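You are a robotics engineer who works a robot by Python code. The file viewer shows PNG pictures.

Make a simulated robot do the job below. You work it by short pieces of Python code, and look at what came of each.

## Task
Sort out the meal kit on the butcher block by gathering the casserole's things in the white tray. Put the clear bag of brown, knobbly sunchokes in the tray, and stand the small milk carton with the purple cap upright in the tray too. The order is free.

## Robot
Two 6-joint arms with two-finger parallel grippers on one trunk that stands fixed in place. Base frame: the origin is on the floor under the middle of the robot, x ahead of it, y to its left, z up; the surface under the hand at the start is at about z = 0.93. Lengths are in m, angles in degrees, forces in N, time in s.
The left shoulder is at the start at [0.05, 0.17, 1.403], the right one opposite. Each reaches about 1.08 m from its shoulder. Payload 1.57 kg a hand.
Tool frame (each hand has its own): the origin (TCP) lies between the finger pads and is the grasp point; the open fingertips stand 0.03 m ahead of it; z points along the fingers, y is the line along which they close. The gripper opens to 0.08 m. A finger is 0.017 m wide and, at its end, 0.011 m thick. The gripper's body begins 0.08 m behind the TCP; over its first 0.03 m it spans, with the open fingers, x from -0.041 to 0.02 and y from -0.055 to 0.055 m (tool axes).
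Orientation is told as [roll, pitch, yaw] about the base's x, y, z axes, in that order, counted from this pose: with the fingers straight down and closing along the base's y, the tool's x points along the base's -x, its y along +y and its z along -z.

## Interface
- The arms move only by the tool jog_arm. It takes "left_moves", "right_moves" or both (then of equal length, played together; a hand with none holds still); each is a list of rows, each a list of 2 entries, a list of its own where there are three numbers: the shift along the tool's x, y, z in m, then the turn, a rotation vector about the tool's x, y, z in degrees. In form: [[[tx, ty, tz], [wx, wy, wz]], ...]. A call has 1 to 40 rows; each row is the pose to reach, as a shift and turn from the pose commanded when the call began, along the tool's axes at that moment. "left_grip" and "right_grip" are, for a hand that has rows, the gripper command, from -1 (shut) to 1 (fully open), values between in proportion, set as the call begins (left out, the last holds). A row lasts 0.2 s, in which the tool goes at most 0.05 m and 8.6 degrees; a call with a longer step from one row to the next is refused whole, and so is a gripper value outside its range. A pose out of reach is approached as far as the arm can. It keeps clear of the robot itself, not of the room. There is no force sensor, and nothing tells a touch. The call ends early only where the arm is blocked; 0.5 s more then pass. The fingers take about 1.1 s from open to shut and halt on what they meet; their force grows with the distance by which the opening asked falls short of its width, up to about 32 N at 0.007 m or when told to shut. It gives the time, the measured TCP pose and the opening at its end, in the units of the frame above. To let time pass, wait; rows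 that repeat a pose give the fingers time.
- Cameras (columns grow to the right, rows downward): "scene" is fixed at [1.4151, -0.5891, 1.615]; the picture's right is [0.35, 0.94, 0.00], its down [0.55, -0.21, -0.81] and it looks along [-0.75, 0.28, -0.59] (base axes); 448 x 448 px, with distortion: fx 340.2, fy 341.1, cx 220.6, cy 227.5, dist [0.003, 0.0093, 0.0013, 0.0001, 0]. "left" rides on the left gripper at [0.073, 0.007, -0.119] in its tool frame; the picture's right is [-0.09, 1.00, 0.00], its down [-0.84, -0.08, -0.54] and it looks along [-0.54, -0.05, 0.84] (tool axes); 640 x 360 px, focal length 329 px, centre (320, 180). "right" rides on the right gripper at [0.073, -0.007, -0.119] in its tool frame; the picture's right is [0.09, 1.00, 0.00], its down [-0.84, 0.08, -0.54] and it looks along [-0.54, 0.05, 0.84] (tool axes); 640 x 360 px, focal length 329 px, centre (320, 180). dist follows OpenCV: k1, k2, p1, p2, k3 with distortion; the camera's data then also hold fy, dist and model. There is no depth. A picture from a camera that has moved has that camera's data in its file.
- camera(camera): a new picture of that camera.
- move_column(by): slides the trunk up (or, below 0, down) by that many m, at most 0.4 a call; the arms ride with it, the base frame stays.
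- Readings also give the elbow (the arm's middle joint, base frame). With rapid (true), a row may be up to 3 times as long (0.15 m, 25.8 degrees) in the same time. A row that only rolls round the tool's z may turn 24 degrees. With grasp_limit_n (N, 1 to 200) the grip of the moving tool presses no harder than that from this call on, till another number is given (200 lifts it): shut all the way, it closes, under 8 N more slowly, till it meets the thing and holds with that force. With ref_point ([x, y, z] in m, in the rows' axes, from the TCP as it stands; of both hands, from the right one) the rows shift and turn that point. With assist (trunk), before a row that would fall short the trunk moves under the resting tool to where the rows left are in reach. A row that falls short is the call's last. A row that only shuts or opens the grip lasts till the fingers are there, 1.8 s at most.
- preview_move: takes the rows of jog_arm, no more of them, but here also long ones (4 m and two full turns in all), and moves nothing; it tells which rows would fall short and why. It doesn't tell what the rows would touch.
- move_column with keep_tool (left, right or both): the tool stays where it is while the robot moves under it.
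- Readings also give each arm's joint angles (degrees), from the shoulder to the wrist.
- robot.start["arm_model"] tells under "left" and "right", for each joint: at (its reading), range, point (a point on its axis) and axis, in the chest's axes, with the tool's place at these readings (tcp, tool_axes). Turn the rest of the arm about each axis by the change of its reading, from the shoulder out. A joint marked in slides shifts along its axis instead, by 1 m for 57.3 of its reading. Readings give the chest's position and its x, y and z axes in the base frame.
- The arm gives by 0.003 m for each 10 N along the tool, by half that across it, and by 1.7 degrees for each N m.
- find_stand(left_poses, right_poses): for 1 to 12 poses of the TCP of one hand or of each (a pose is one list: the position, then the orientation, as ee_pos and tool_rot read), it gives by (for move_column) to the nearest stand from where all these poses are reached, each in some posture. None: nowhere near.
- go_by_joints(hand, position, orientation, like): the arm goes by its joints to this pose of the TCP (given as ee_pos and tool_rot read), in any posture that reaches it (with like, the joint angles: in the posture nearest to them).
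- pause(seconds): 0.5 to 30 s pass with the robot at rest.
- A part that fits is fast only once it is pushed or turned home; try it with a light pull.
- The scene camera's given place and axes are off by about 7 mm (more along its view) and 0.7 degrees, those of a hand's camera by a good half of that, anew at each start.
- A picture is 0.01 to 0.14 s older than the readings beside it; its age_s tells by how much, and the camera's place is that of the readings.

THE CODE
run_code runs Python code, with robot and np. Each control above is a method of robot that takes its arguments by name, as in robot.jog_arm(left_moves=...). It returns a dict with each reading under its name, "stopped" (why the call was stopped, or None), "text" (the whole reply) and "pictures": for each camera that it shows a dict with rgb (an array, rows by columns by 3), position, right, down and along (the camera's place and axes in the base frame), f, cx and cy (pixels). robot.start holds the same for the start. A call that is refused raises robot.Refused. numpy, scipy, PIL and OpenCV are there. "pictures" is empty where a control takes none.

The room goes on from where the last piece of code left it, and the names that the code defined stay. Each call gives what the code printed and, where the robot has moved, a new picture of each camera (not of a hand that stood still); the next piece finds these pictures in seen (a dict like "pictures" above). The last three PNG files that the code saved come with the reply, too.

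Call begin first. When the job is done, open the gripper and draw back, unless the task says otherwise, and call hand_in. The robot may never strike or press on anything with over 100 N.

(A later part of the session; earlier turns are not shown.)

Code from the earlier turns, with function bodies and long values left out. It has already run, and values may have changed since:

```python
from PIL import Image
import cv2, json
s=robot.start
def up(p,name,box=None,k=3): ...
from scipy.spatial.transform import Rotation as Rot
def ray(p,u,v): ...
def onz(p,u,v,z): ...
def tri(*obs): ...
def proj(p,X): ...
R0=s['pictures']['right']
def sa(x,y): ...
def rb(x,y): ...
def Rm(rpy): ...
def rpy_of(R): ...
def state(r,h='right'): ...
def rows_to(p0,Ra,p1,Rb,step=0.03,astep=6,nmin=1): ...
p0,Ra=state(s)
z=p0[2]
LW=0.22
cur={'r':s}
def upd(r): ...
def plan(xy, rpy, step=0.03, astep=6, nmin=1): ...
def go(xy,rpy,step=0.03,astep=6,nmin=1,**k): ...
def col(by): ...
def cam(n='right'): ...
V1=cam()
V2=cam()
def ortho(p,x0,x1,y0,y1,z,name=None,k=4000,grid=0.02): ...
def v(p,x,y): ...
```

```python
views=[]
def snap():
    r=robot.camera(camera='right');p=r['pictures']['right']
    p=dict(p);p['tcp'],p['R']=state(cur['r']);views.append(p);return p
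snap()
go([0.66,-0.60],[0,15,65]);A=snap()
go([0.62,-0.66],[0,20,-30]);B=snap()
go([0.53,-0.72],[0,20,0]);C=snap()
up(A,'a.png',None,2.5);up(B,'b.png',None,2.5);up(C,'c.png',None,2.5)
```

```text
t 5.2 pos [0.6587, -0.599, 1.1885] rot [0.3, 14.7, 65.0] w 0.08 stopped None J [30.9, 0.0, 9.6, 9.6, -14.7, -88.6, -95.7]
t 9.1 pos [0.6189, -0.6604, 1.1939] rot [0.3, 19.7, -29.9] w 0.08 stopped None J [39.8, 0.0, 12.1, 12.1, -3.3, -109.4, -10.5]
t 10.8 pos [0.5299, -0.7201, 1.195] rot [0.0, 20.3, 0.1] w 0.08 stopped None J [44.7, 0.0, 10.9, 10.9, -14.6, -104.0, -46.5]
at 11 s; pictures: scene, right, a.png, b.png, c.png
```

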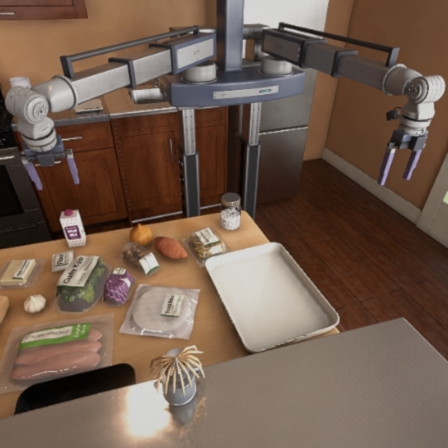

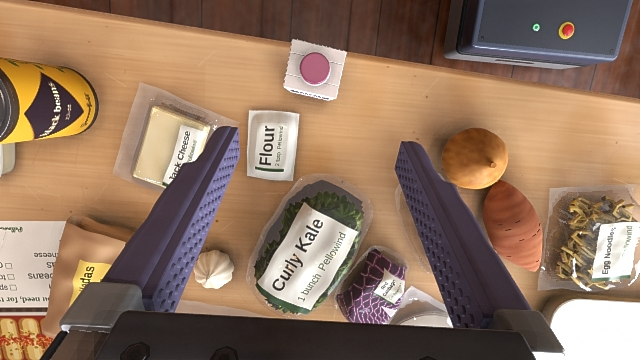

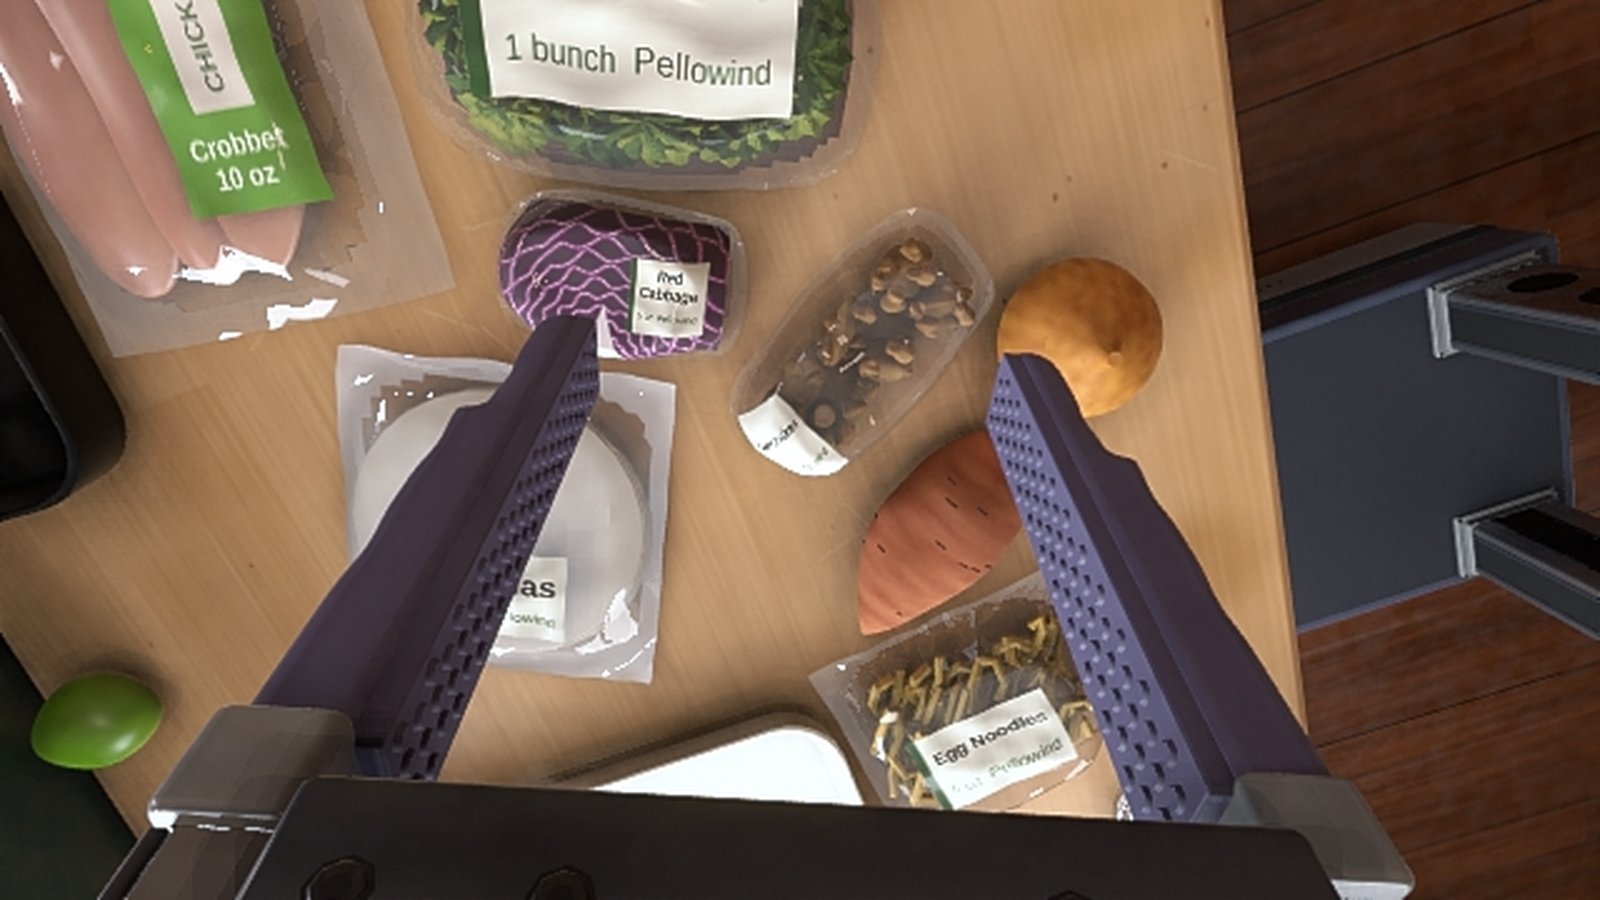

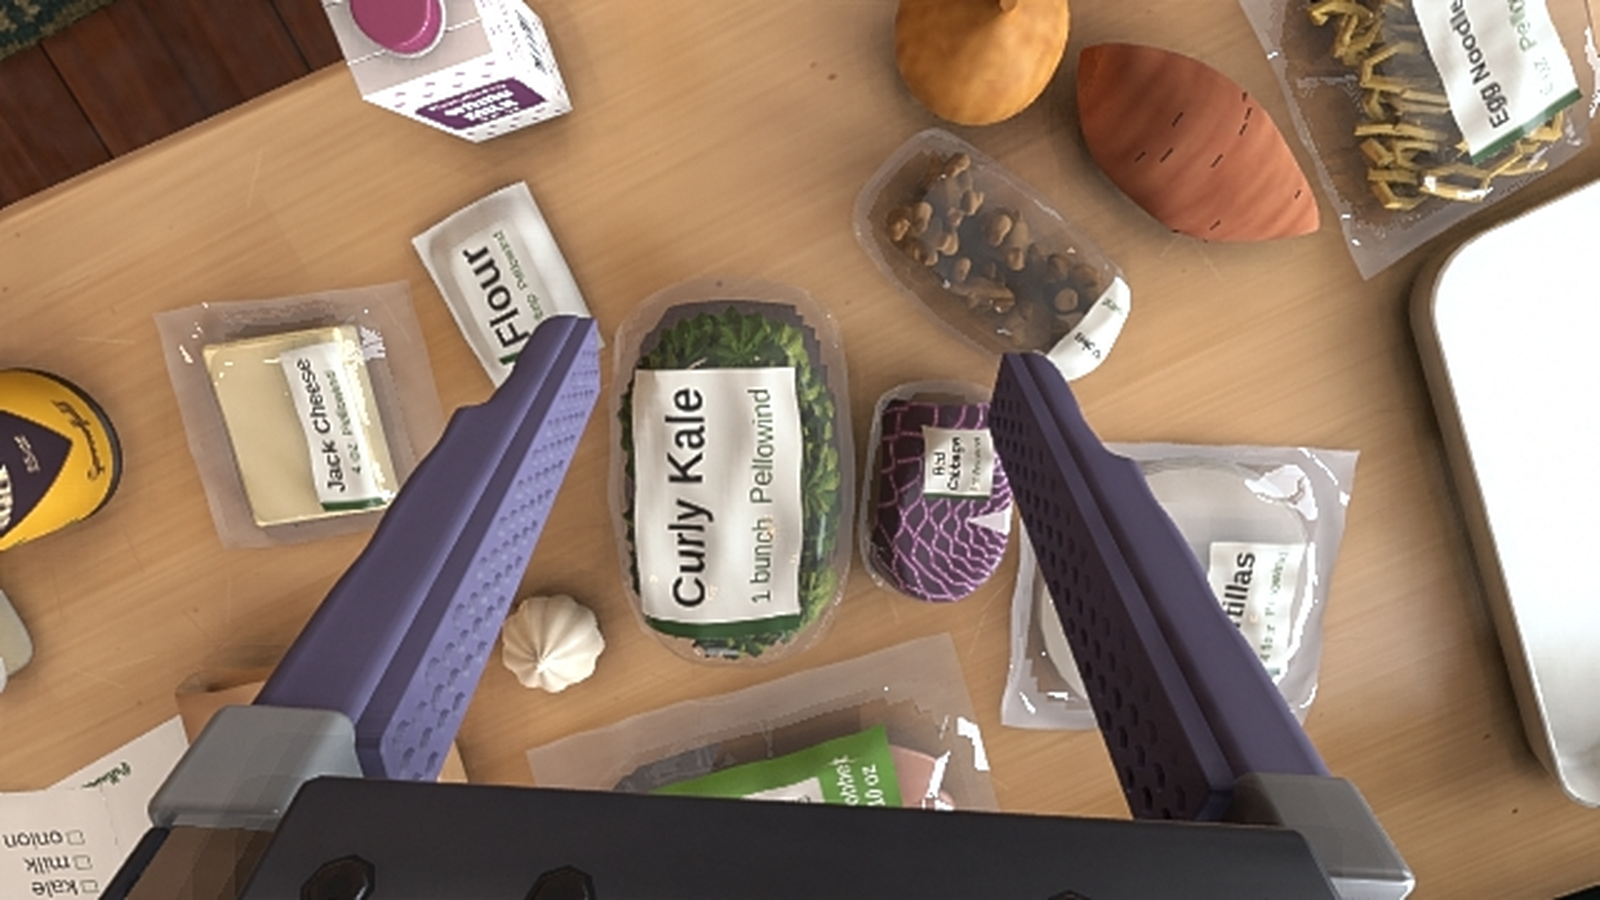

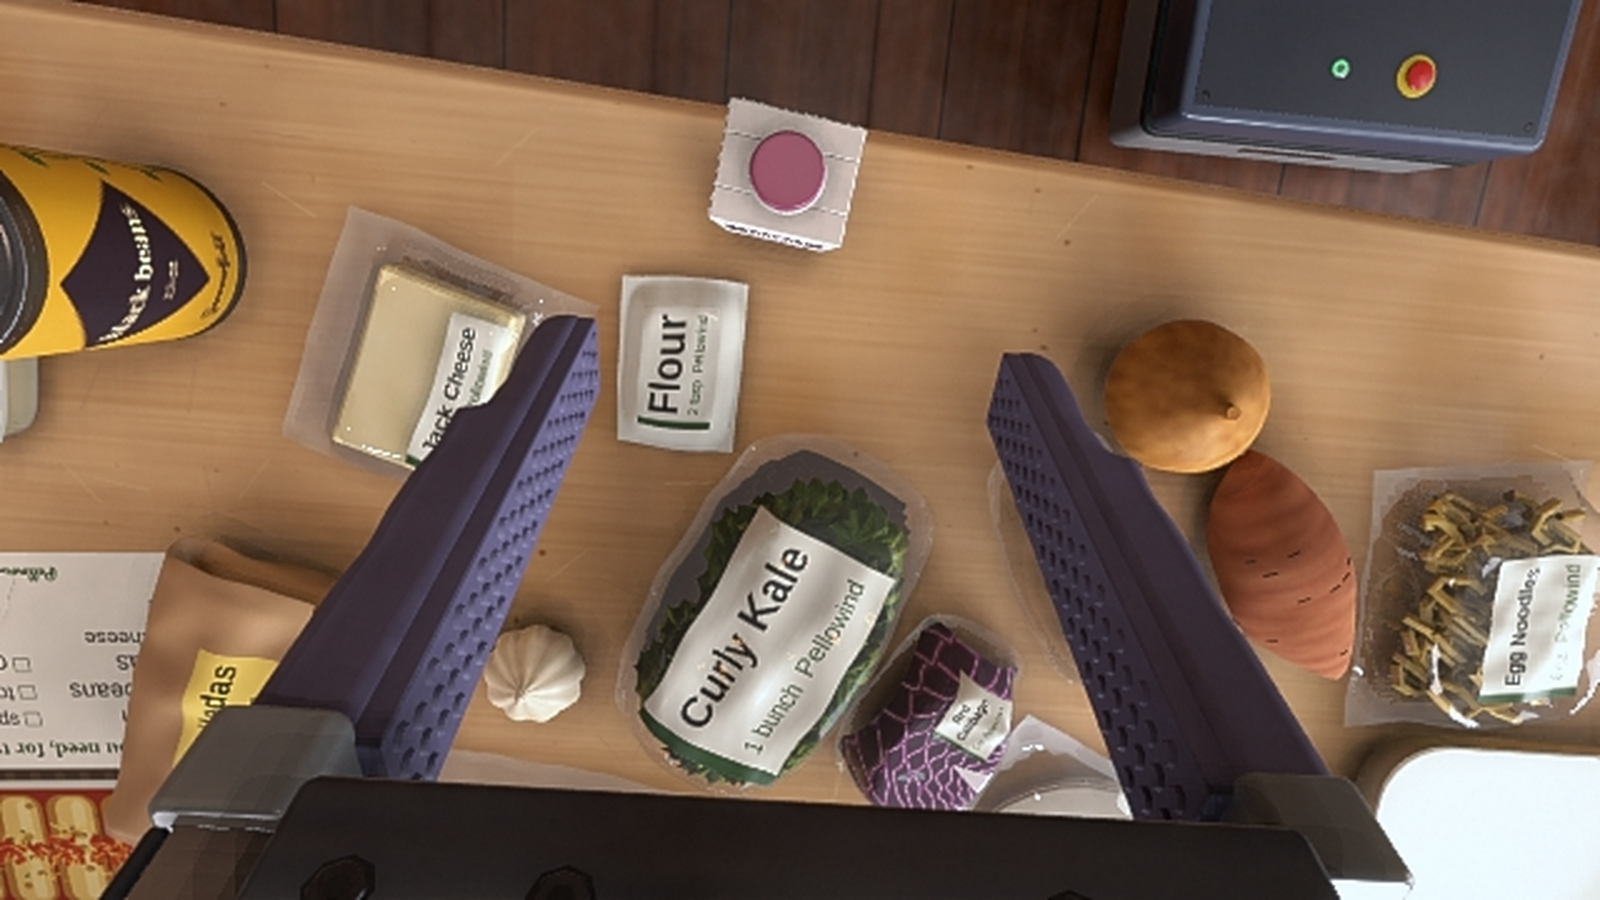

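```python
from scipy.optimize import least_squares
def corr(p,c):
    M=np.stack([p['right'],p['down'],p['along']],1)
    q=dict(p);q['position']=p['position']+M@c[:3];M2=M@Rot.from_rotvec(c[3:]).as_matrix()
    q['right'],q['down'],q['along']=M2.T;return q
F={'tort1':[(V1,679,443),(V2,696,435),(R0,682,570),(A,676,382),(C,1030,715)],
'tort2':[(V1,865,626),(V2,897,678),(R0,914,676),(A,651,684),(B,1360,451)],
'tort3':[(R0,571,718),(A,338,345),(B,1002,725)],
'nood1':[(V1,1096,323),(V2,1120,294),(C,1375,470)],
'nood2':[(V1,973,548),(V2,1014,567),(R0,981,582),(A,808,675),(B,1366,280),(C,1344,726)],
'chick':[(V1,14,270),(V2,37,238),(R0,158,586),(B,527,748)],
'spot':[(V1,143,76),(V2,216,48),(R0,184,426),(C,542,552)],
'spot2':[(R0,652,117),(A,1164,165),(C,1067,242)],
'spot3':[(R0,645,233),(A,1057,198),(B,832,76),(V1,804,48),(C,1044,347)],
'onion':[(V1,936,192),(V2,964,81),(R0,765,343),(A,1114,358),(C,1234,412)],
'kale':[(V1,529,254),(V2,566,166),(A,792,118),(B,796,367),(C,895,579)],
'flour':[(R0,336,337),(V1,399,34),(C,733,452)],
'flour2':[(B,525,181),(C,748,285)],
'cheese':[(B,154,313),(C,351,206)],
'cap':[(R0,118,120),(C,787,170)]}
names=list(F)
X0=np.array([tri(*[v(*o) for o in F[n]])[0] for n in names])
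def res(x):
    c=x[:6];X=x[6:].reshape(-1,3);r=[]
    for n,P in zip(names,X):
        for p,a,b in F[n]: r+=list(proj(corr(p,c),P)-(np.array([a,b])/2.5-0.3))
    return np.r_[r,c[:3]/0.004*0.5,c[3:]/0.007*0.5]
x0=np.r_[np.zeros(6),X0.ravel()]
print('rms0',np.sqrt(np.mean(res(x0)**2)))
o=least_squares(res,x0,loss='soft_l1');CC=o.x[:6]
print('rms',np.sqrt(np.mean(res(o.x)**2)),CC[:3],np.degrees(CC[3:]))
for n,P in zip(names,o.x[6:].reshape(-1,3)): print(n,P.round(4))
def w(p,x,y): return (corr(p,CC),x/2.5-0.3,y/2.5-0.3)
print('carton top',tri(w(R0,42,27),w(C,731,97)),tri(w(R0,215,64),w(C,867,129)),tri(w(R0,231,196),w(C,842,246),w(B,498,62)),tri(w(R0,75,163),w(C,709,215),w(B,364,99)))
print('bottom',tri(w(R0,378,128),w(B,571,110)),onz(*w(R0,372,24),0.93),onz(*w(B,476,142),0.93))
# fingertips in tool frame
q=corr(C,CC)
for n,(a,b) in dict(L=(597,318),Rr=(1003,354)).items():
    o_,d=ray(*w(C,a,b));o_=C['R'].T@(o_-C['tcp']);d=C['R'].T@d
    print(n,o_+d*(0.03-o_[2])/d[2])
ortho(corr(V2,CC),0.5,0.76,-0.70,-0.40,0.935,'a.png');ortho(corr(A,CC),0.5,0.76,-0.70,-0.40,0.935,'b.png');
```

```text
rms0 1.3040804244160176
rms 0.7531334336436147 [ 0.00147853 -0.00594574 -0.00014308] [-0.24029218 -0.05614625 -0.13501626]
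tort1 [ 0.7238 -0.5699  0.9323]
tort2 [ 0.8003 -0.4194  0.9315]
tort3 [ 0.8662 -0.6421  0.9284]
nood1 [ 0.5751 -0.4124  0.9306]
nood2 [ 0.7193 -0.3922  0.9295]
chick [ 0.7652 -0.8791  0.9318]
spot [ 0.6543 -0.8346  0.9248]
spot2 [ 0.476  -0.5868  0.9237]
spot3 [ 0.5267 -0.5907  0.9261]
onion [ 0.5416 -0.532   0.9989]
kale [ 0.6324 -0.6603  0.9837]
flour [ 0.5925 -0.7411  0.9283]
flour2 [ 0.5096 -0.7381  0.9322]
cheese [ 0.4901 -0.9209  0.9341]
cap [ 0.4675 -0.7254  1.0403]
carton top (array([ 0.4453, -0.7461,  1.0303]), [0.0002, 0.0002]) (array([ 0.451 , -0.6989,  1.0302]), [0.0, 0.0]) (array([ 0.4908, -0.7044,  1.0309]), [0.0005, 0.0008, 0.0008]) (array([ 0.484 , -0.7506,  1.0316]), [0.0004, 0.0006, 0.0007])
bottom (array([ 0.4903, -0.7037,  0.9265]), [0.0012, 0.0012]) [ 0.44999491 -0.69603662  0.93      ] [ 0.48462266 -0.74946036  0.93      ]
L [ 0.00851864 -0.03956991  0.03      ]
Rr [0.00823926 0.03982311 0.03      ]
at 11 s; pictures: a.png, b.png
```

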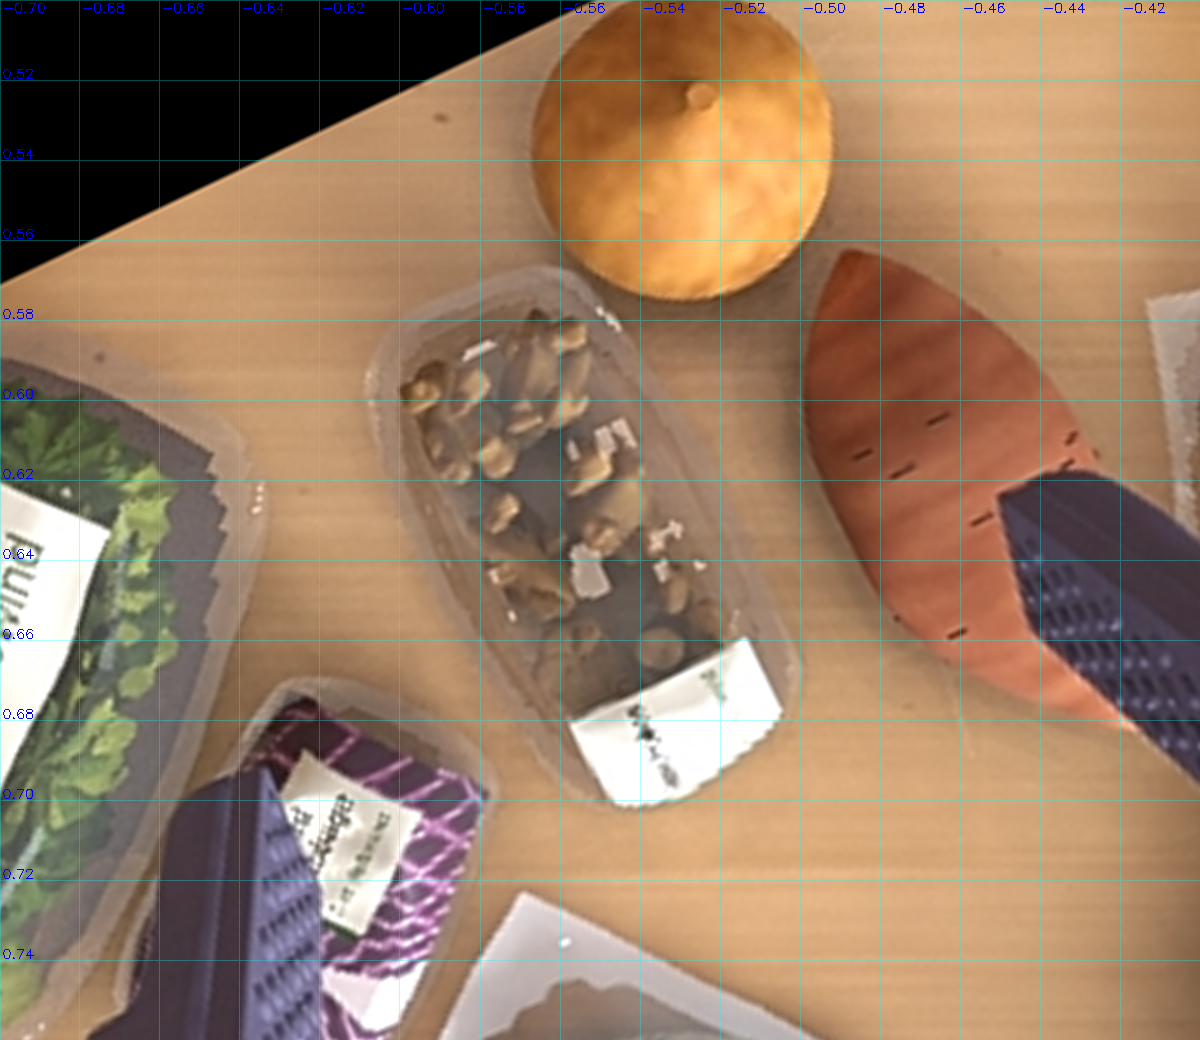

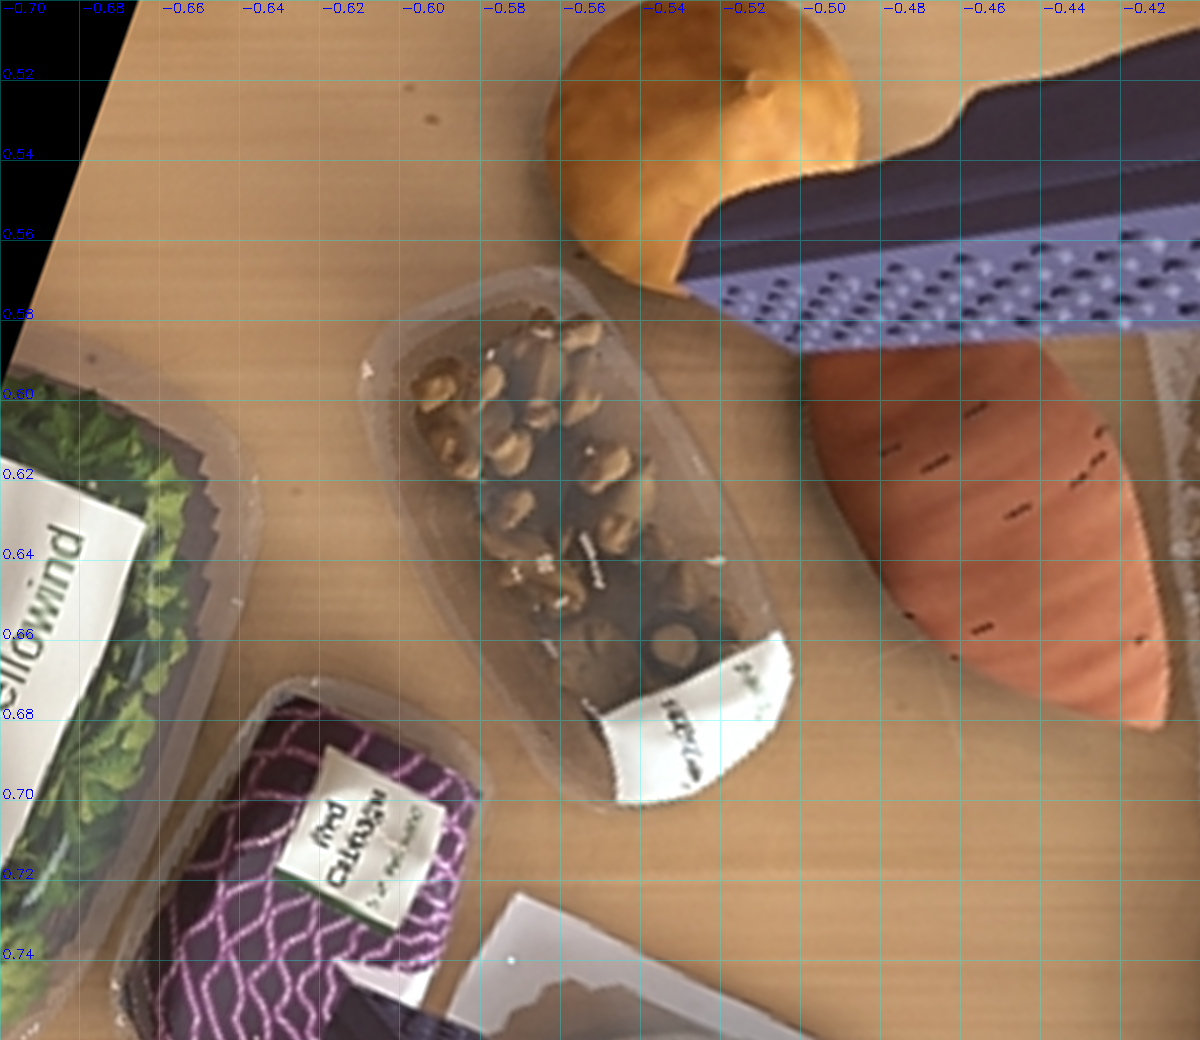

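```python
go([0.74,-0.29],[0,5,0],step=0.04);T1=snap()
go([0.82,-0.26],[0,10,0]);T2=snap()
up(T1,'a.png',None,2.5);up(T2,'b.png',None,2.5)
```

```text
t 11.6 pos [0.5588, -0.6587, 1.1926] rot [-0.1, 18.2, 0.0] w 0.08 stopped None J [40.1, 0.0, 10.2, 10.2, -12.0, -103.6, -41.5]
t 15.4 pos [0.8205, -0.2555, 1.185] rot [0.0, 9.9, 0.2] w 0.08 stopped None J [6.0, 0.0, 11.8, 11.8, -1.1, -99.8, -6.2]
at 15 s; pictures: scene, right, a.png, b.png
```

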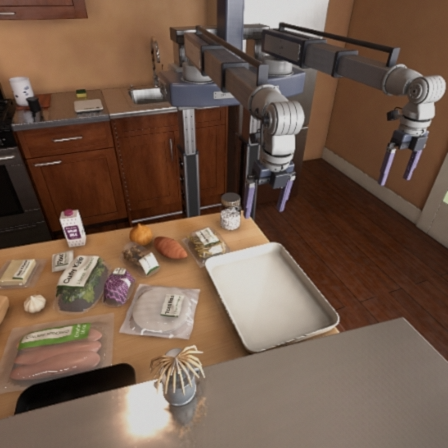

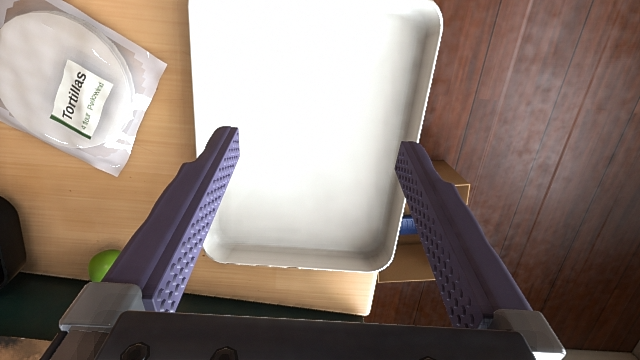

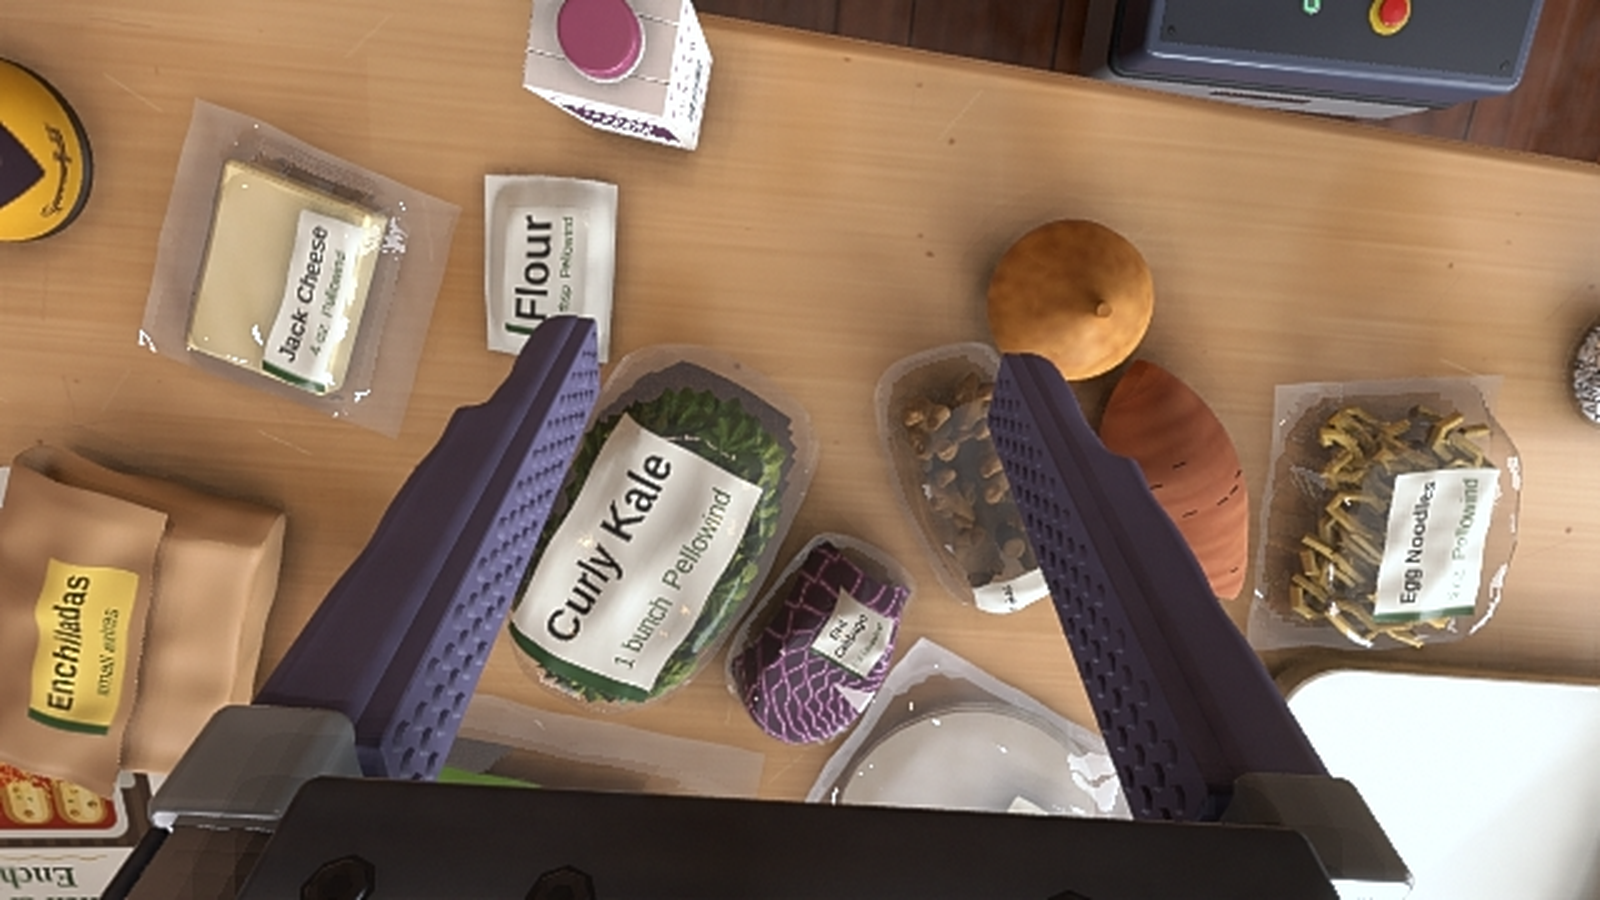

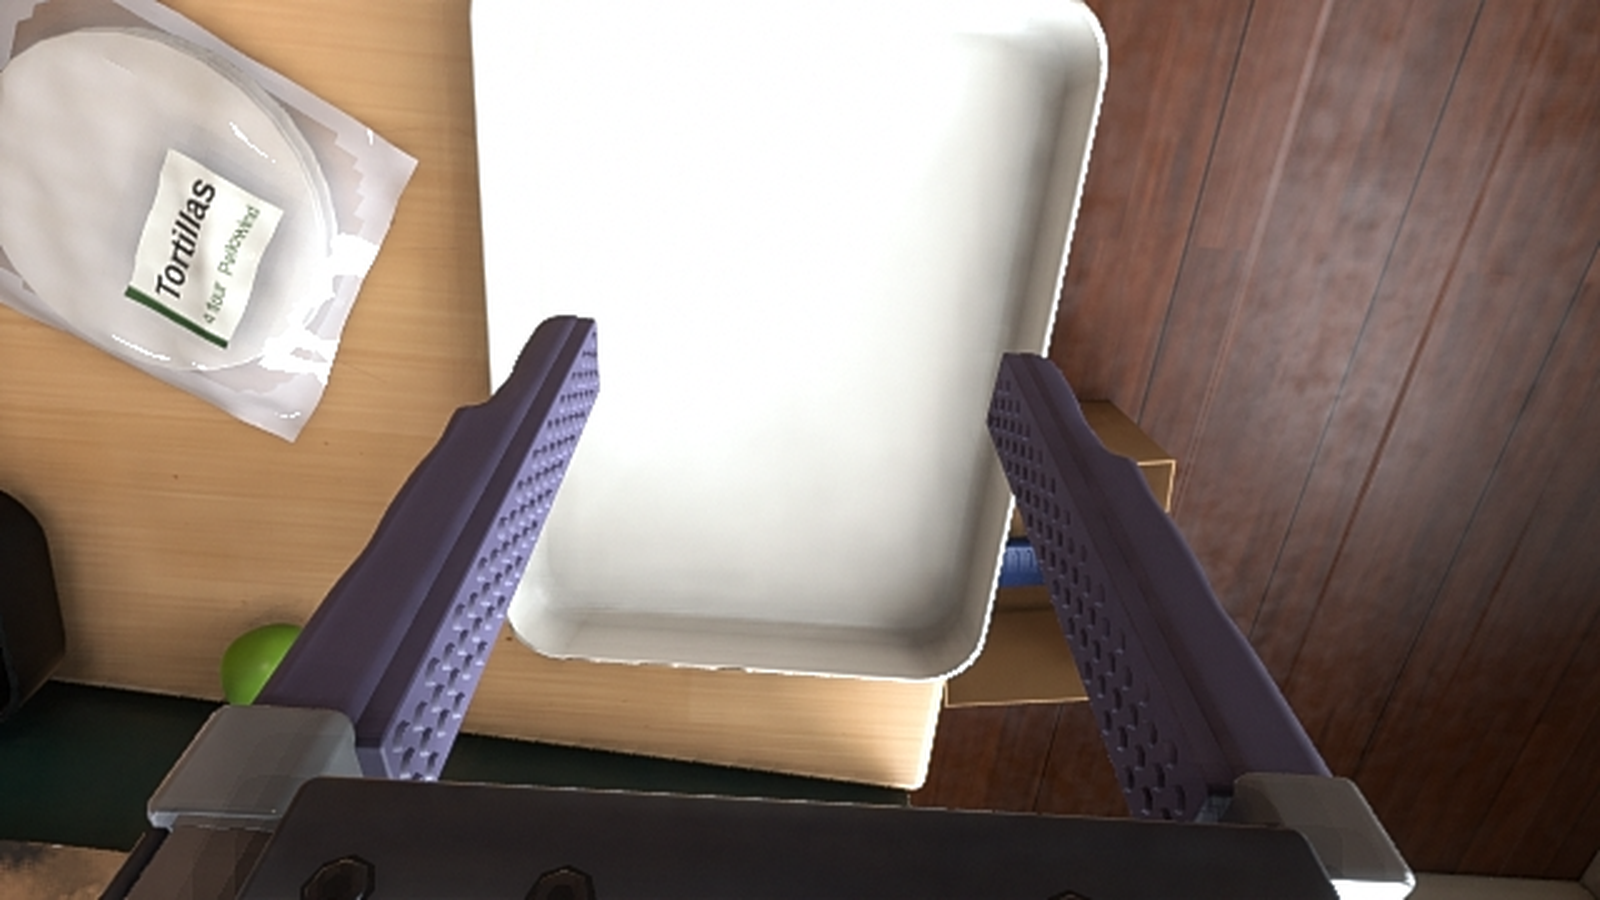

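```python
print(cur['r']['text'])
for z in (0.96,0.97):
  print([onz(*w(T2,*q),z).round(3) for q in [(472,10),(490,380),(560,657),(930,680),(985,630),(1107,50)]])
print('table far',onz(*w(T2,920,788),0.928))
r=robot.go_by_joints(hand='right',position=[0.635,-0.557,1.1818],orientation=[0,0,25],like=[33,0,8,8,0,-90,-58]);upd(r);print(r['text'])
G=snap()
```

```text
t: 15.4
left_ee_pos: [0.7929, 0.1695, 1.1812]
left_tool_rot: [-0.1, 0.0, 0.0]
left_grip_width: 0.0803
left_joint angles: [0.0, 0.0, 9.0, 10.7, 0.0, -90.0, 0.0]
left_elbow: [0.6934, 0.1674, 1.4002]
right_ee_pos: [0.8205, -0.2555, 1.185]
right_tool_rot: [0.0, 9.9, 0.2]
right_grip_width: 0.08
right_joint angles: [6.0, 0.0, 11.8, 11.8, -1.1, -99.8, -6.2]
right_elbow: [0.7543, -0.2452, 1.4009]
right joints allow a turn about the tool's z of: [170.0, -160.0]
trunk travel left (down, up): [-0.908, 0.062]
chest position: [0.0015, -0.0007, 1.4026]
chest axes: [[1.0, -0.0001, -0.0009], [0.0001, 1.0, 0.0002], [0.0009, -0.0002, 1.0]]
[array([ 0.744, -0.383,  0.96 ]), array([ 0.89 , -0.384,  0.96 ]), array([ 1.039, -0.356,  0.96 ]), array([ 1.037, -0.162,  0.96 ]), array([ 1.004, -0.139,  0.96 ]), array([ 0.734, -0.141,  0.96 ])]
[array([ 0.744, -0.38 ,  0.97 ]), array([ 0.887, -0.381,  0.97 ]), array([ 1.031, -0.354,  0.97 ]), array([ 1.03 , -0.165,  0.97 ]), array([ 0.997, -0.143,  0.97 ]), array([ 0.735, -0.144,  0.97 ])]
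table far [ 1.144121   -0.14670988  0.928     ]
t 17.3 pos [0.6344, -0.557, 1.1815] rot [-0.1, -0.1, 25.0] w 0.08 stopped None J [33.5, 0.0, 8.6, 8.6, 0.0, -89.8, -58.5]
t: 17.3
left_ee_pos: [0.7928, 0.169, 1.1813]
left_tool_rot: [0.0, 0.0, 0.0]
left_grip_width: 0.0803
left_joint angles: [0.0, 0.0, 9.0, 10.7, 0.0, -90.0, 0.0]
left_elbow: [0.6934, 0.1674, 1.4002]
right_ee_pos: [0.6344, -0.557, 1.1815]
right_tool_rot: [-0.1, -0.1, 25.0]
right_grip_width: 0.08
right_joint angles: [33.5, 0.0, 8.6, 8.6, 0.0, -89.8, -58.5]
right_elbow: [0.5496, -0.5025, 1.4003]
trunk travel left (down, up): [-0.908, 0.062]
chest position: [0.0014, -0.0011, 1.4026]
chest axes: [[1.0, -0.0001, -0.0008], [0.0001, 1.0, 0.0005], [0.0008, -0.0005, 1.0]]
at 17 s; pictures: scene, right
```

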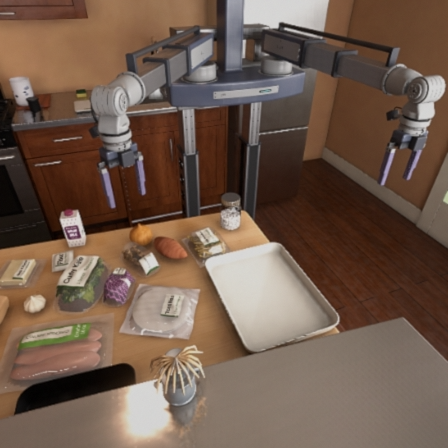

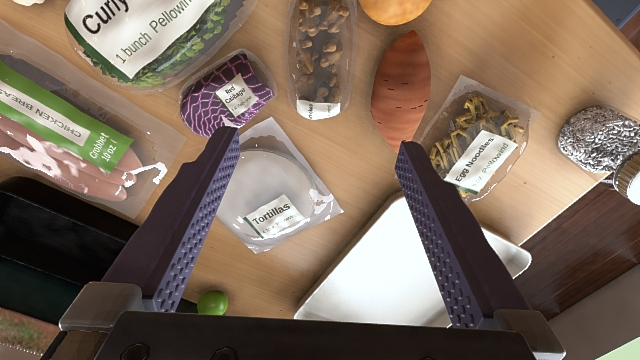

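```python
col(-0.14);G=snap()
def fingers(im,p,tcp,R,wid,zs,k):
    for z in zs:
      for sg in (-1,1):
        pts=[]
        for a,b in [(-.0085,0),(.0085,0),(.0085,.011),(-.0085,.011)]:
            X=tcp+R@np.array([a,sg*(wid/2+b),0]);X[2]=z
            pts.append((proj(p,X)+0.3)*k)
        cv2.polylines(im,[np.int32(pts)],True,(0,255,0) if z==zs[0] else (255,0,0),1)
def show(p,zs,name,wid=0.08,k=2.5):
    im=cv2.resize(np.asarray(p['rgb']).astype(np.uint8),None,fx=k,fy=k,interpolation=cv2.INTER_CUBIC)
    fingers(im,corr(p,CC),p['tcp'],p['R'],wid,zs,k);Image.fromarray(im).save(name)
show(G,[0.93,0.955],'a.png')
```

```text
t 19.5 pos [0.6331, -0.5557, 1.0423] rot [-0.1, 0.1, 25.0] w 0.08 stopped None J [33.4, 0.0, 8.6, 8.6, -0.1, -89.8, -58.3]
at 19 s; pictures: scene, right, left, a.png
```

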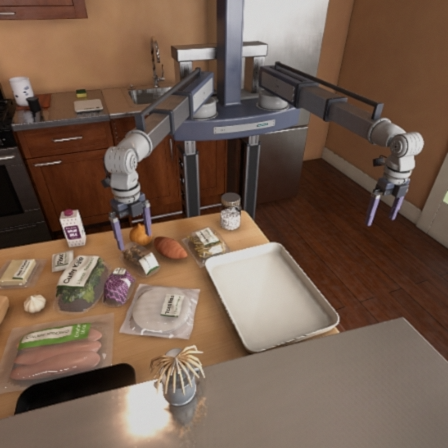

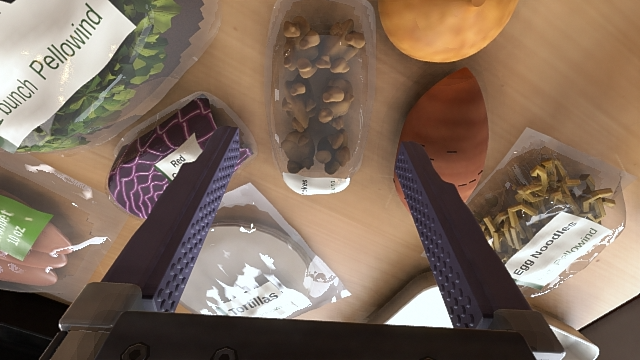

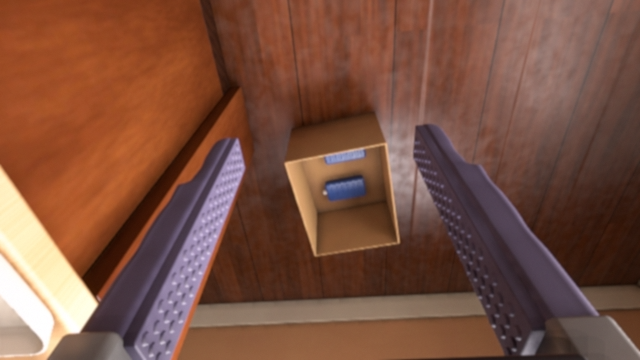

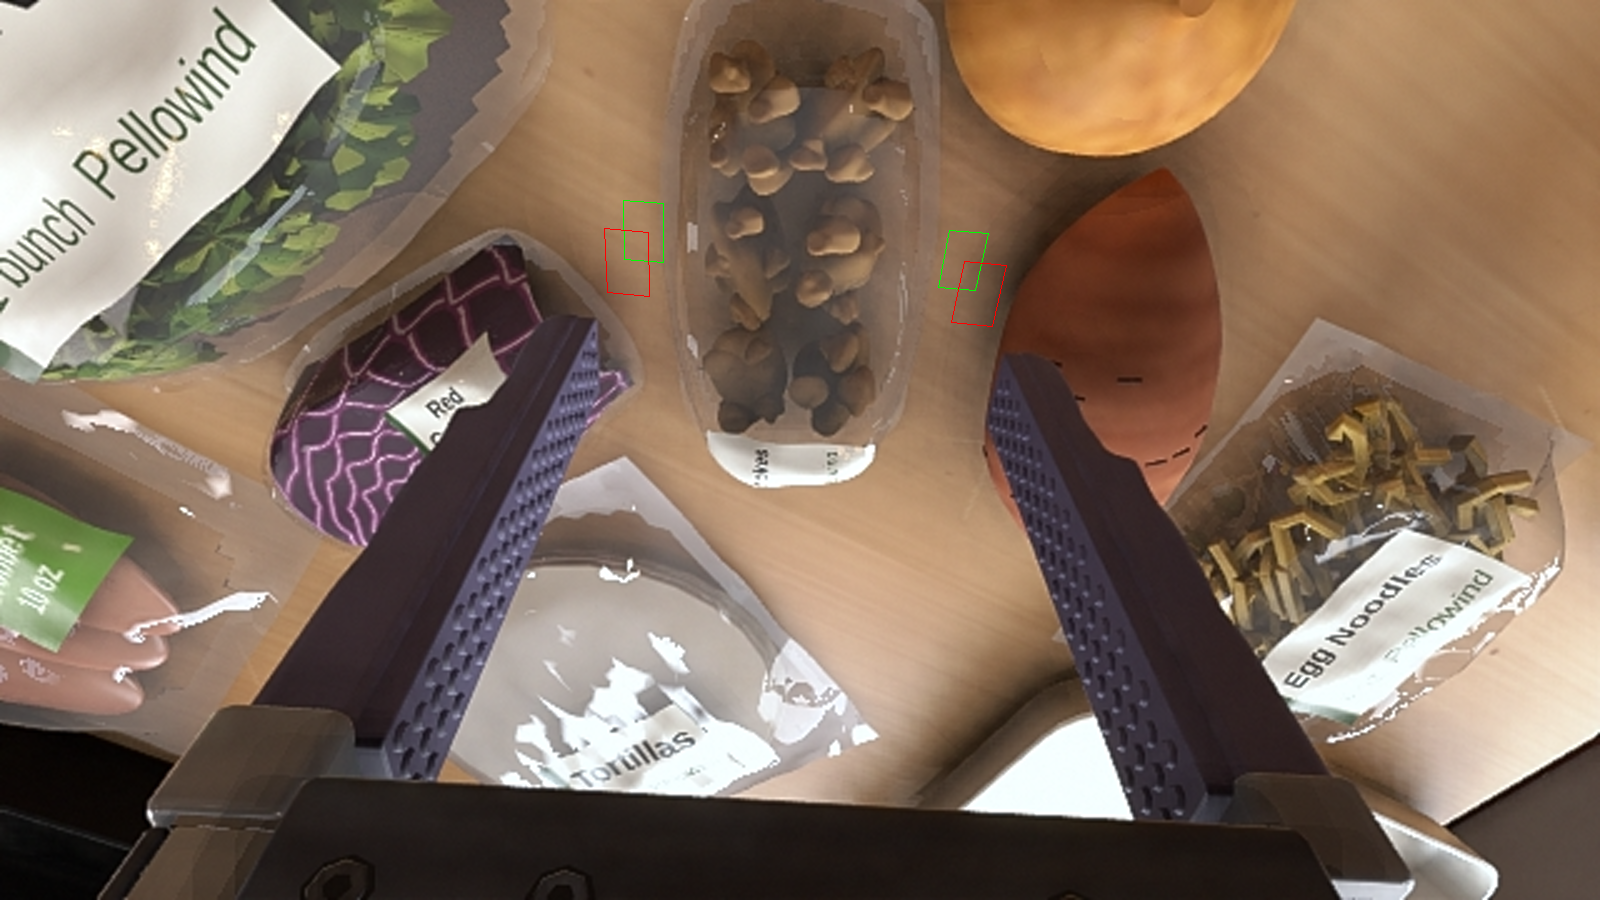

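```python
upd(robot.jog_arm(right_moves=[[[0,-0.001,0],[0,0,0]]]*3,right_grip=0.9))
col(-0.045);G2=snap()
show(G2,[0.93,0.955],'a.png',wid=0.076)
```

```text
t 20.5 pos [0.6354, -0.5566, 1.0418] rot [-0.1, 0.1, 25.0] w 0.0758 stopped None J [33.4, 0.0, 8.6, 8.6, -0.1, -89.9, -58.4]
t 21.7 pos [0.6347, -0.5577, 0.9972] rot [-0.1, 0.1, 25.0] w 0.0758 stopped None J [33.5, 0.0, 8.6, 8.6, -0.1, -89.9, -58.4]
at 22 s; pictures: scene, right, left, a.png
```

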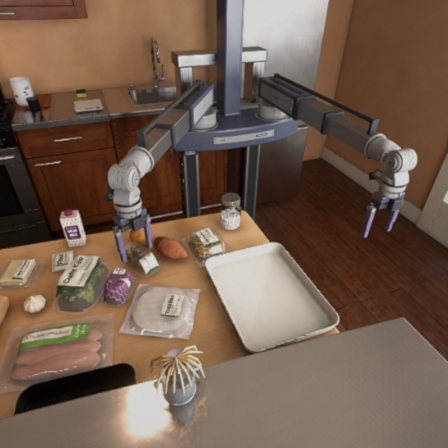

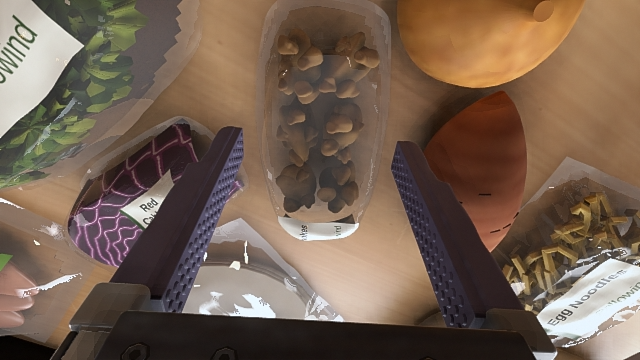

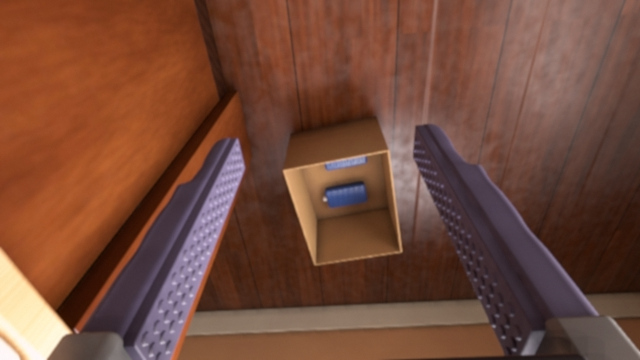

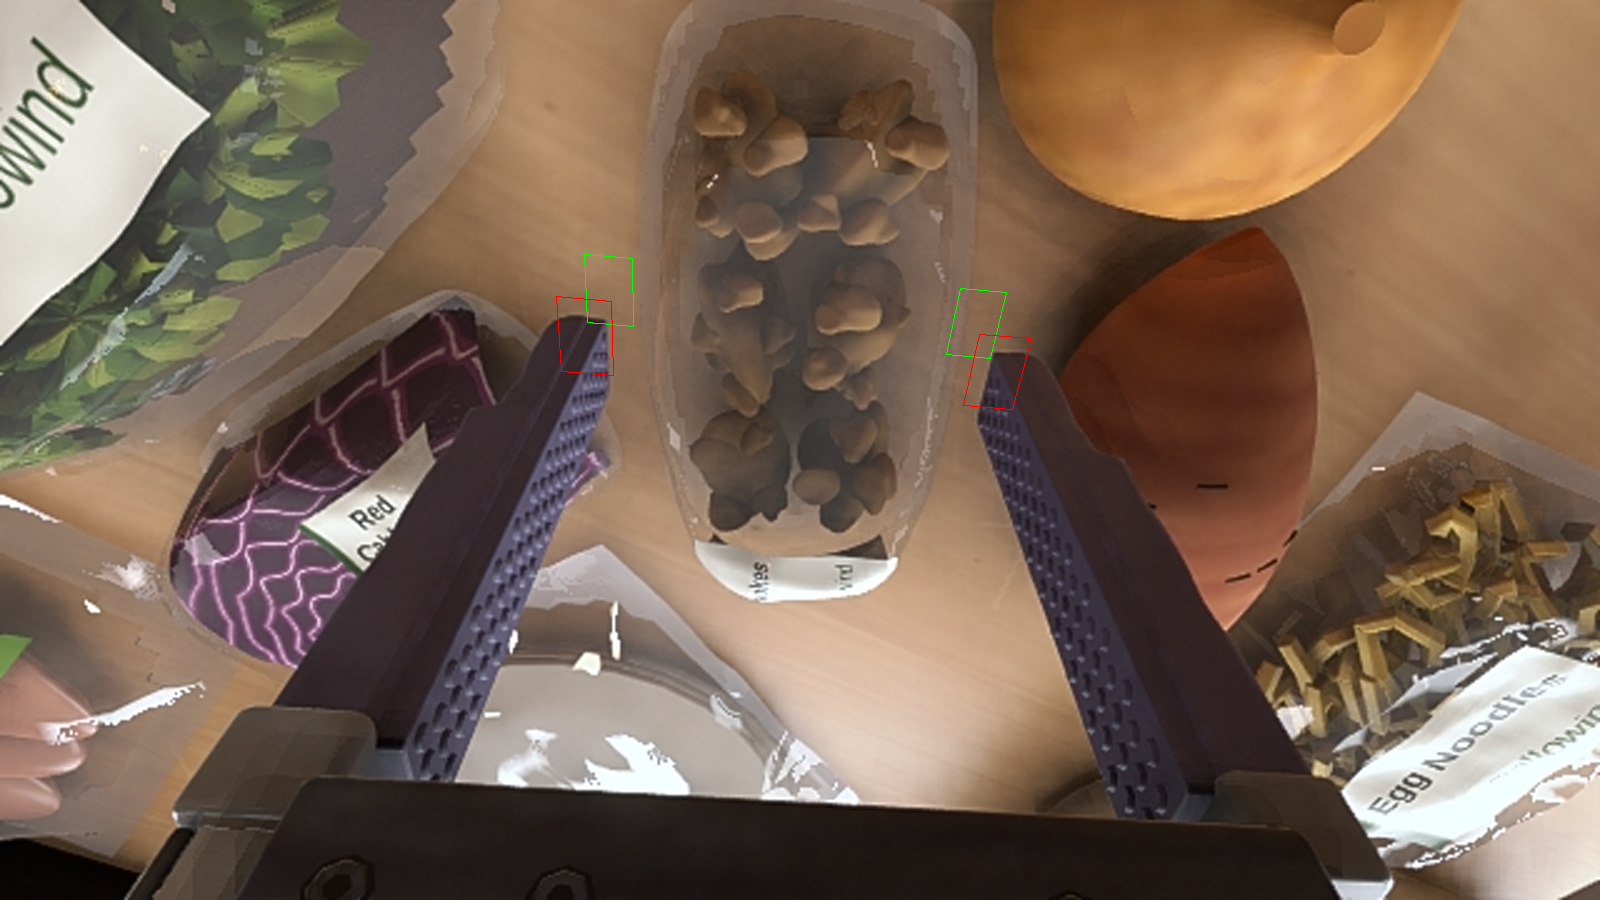

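```python
upd(robot.jog_arm(right_moves=[[[0,0.001,0],[0,0,0]]]*2))
col(-0.031);up(cam(),'a.png',None,2)
upd(robot.jog_arm(right_moves=[[[0,0,0],[0,0,0]]]*7,right_grip=-1,grasp_limit_n=15))
G3=snap();up(G3,'b.png',None,2)
```

```text
t 22.1 pos [0.6351, -0.5569, 0.9972] rot [-0.1, 0.1, 25.0] w 0.0758 stopped None J [33.4, 0.0, 8.6, 8.6, -0.1, -89.9, -58.4]
t 23.2 pos [0.6357, -0.5553, 0.9655] rot [-0.1, 0.1, 25.0] w 0.0759 stopped None J [33.4, 0.0, 8.6, 8.6, -0.1, -89.9, -58.3]
t 29.6 pos [0.6354, -0.558, 0.9663] rot [0.3, 0.0, 25.0] w 0.0058 stopped None J [33.6, 0.0, 8.6, 8.6, 0.1, -90.2, -58.6]
at 30 s; pictures: scene, right, left, a.png, b.png
```

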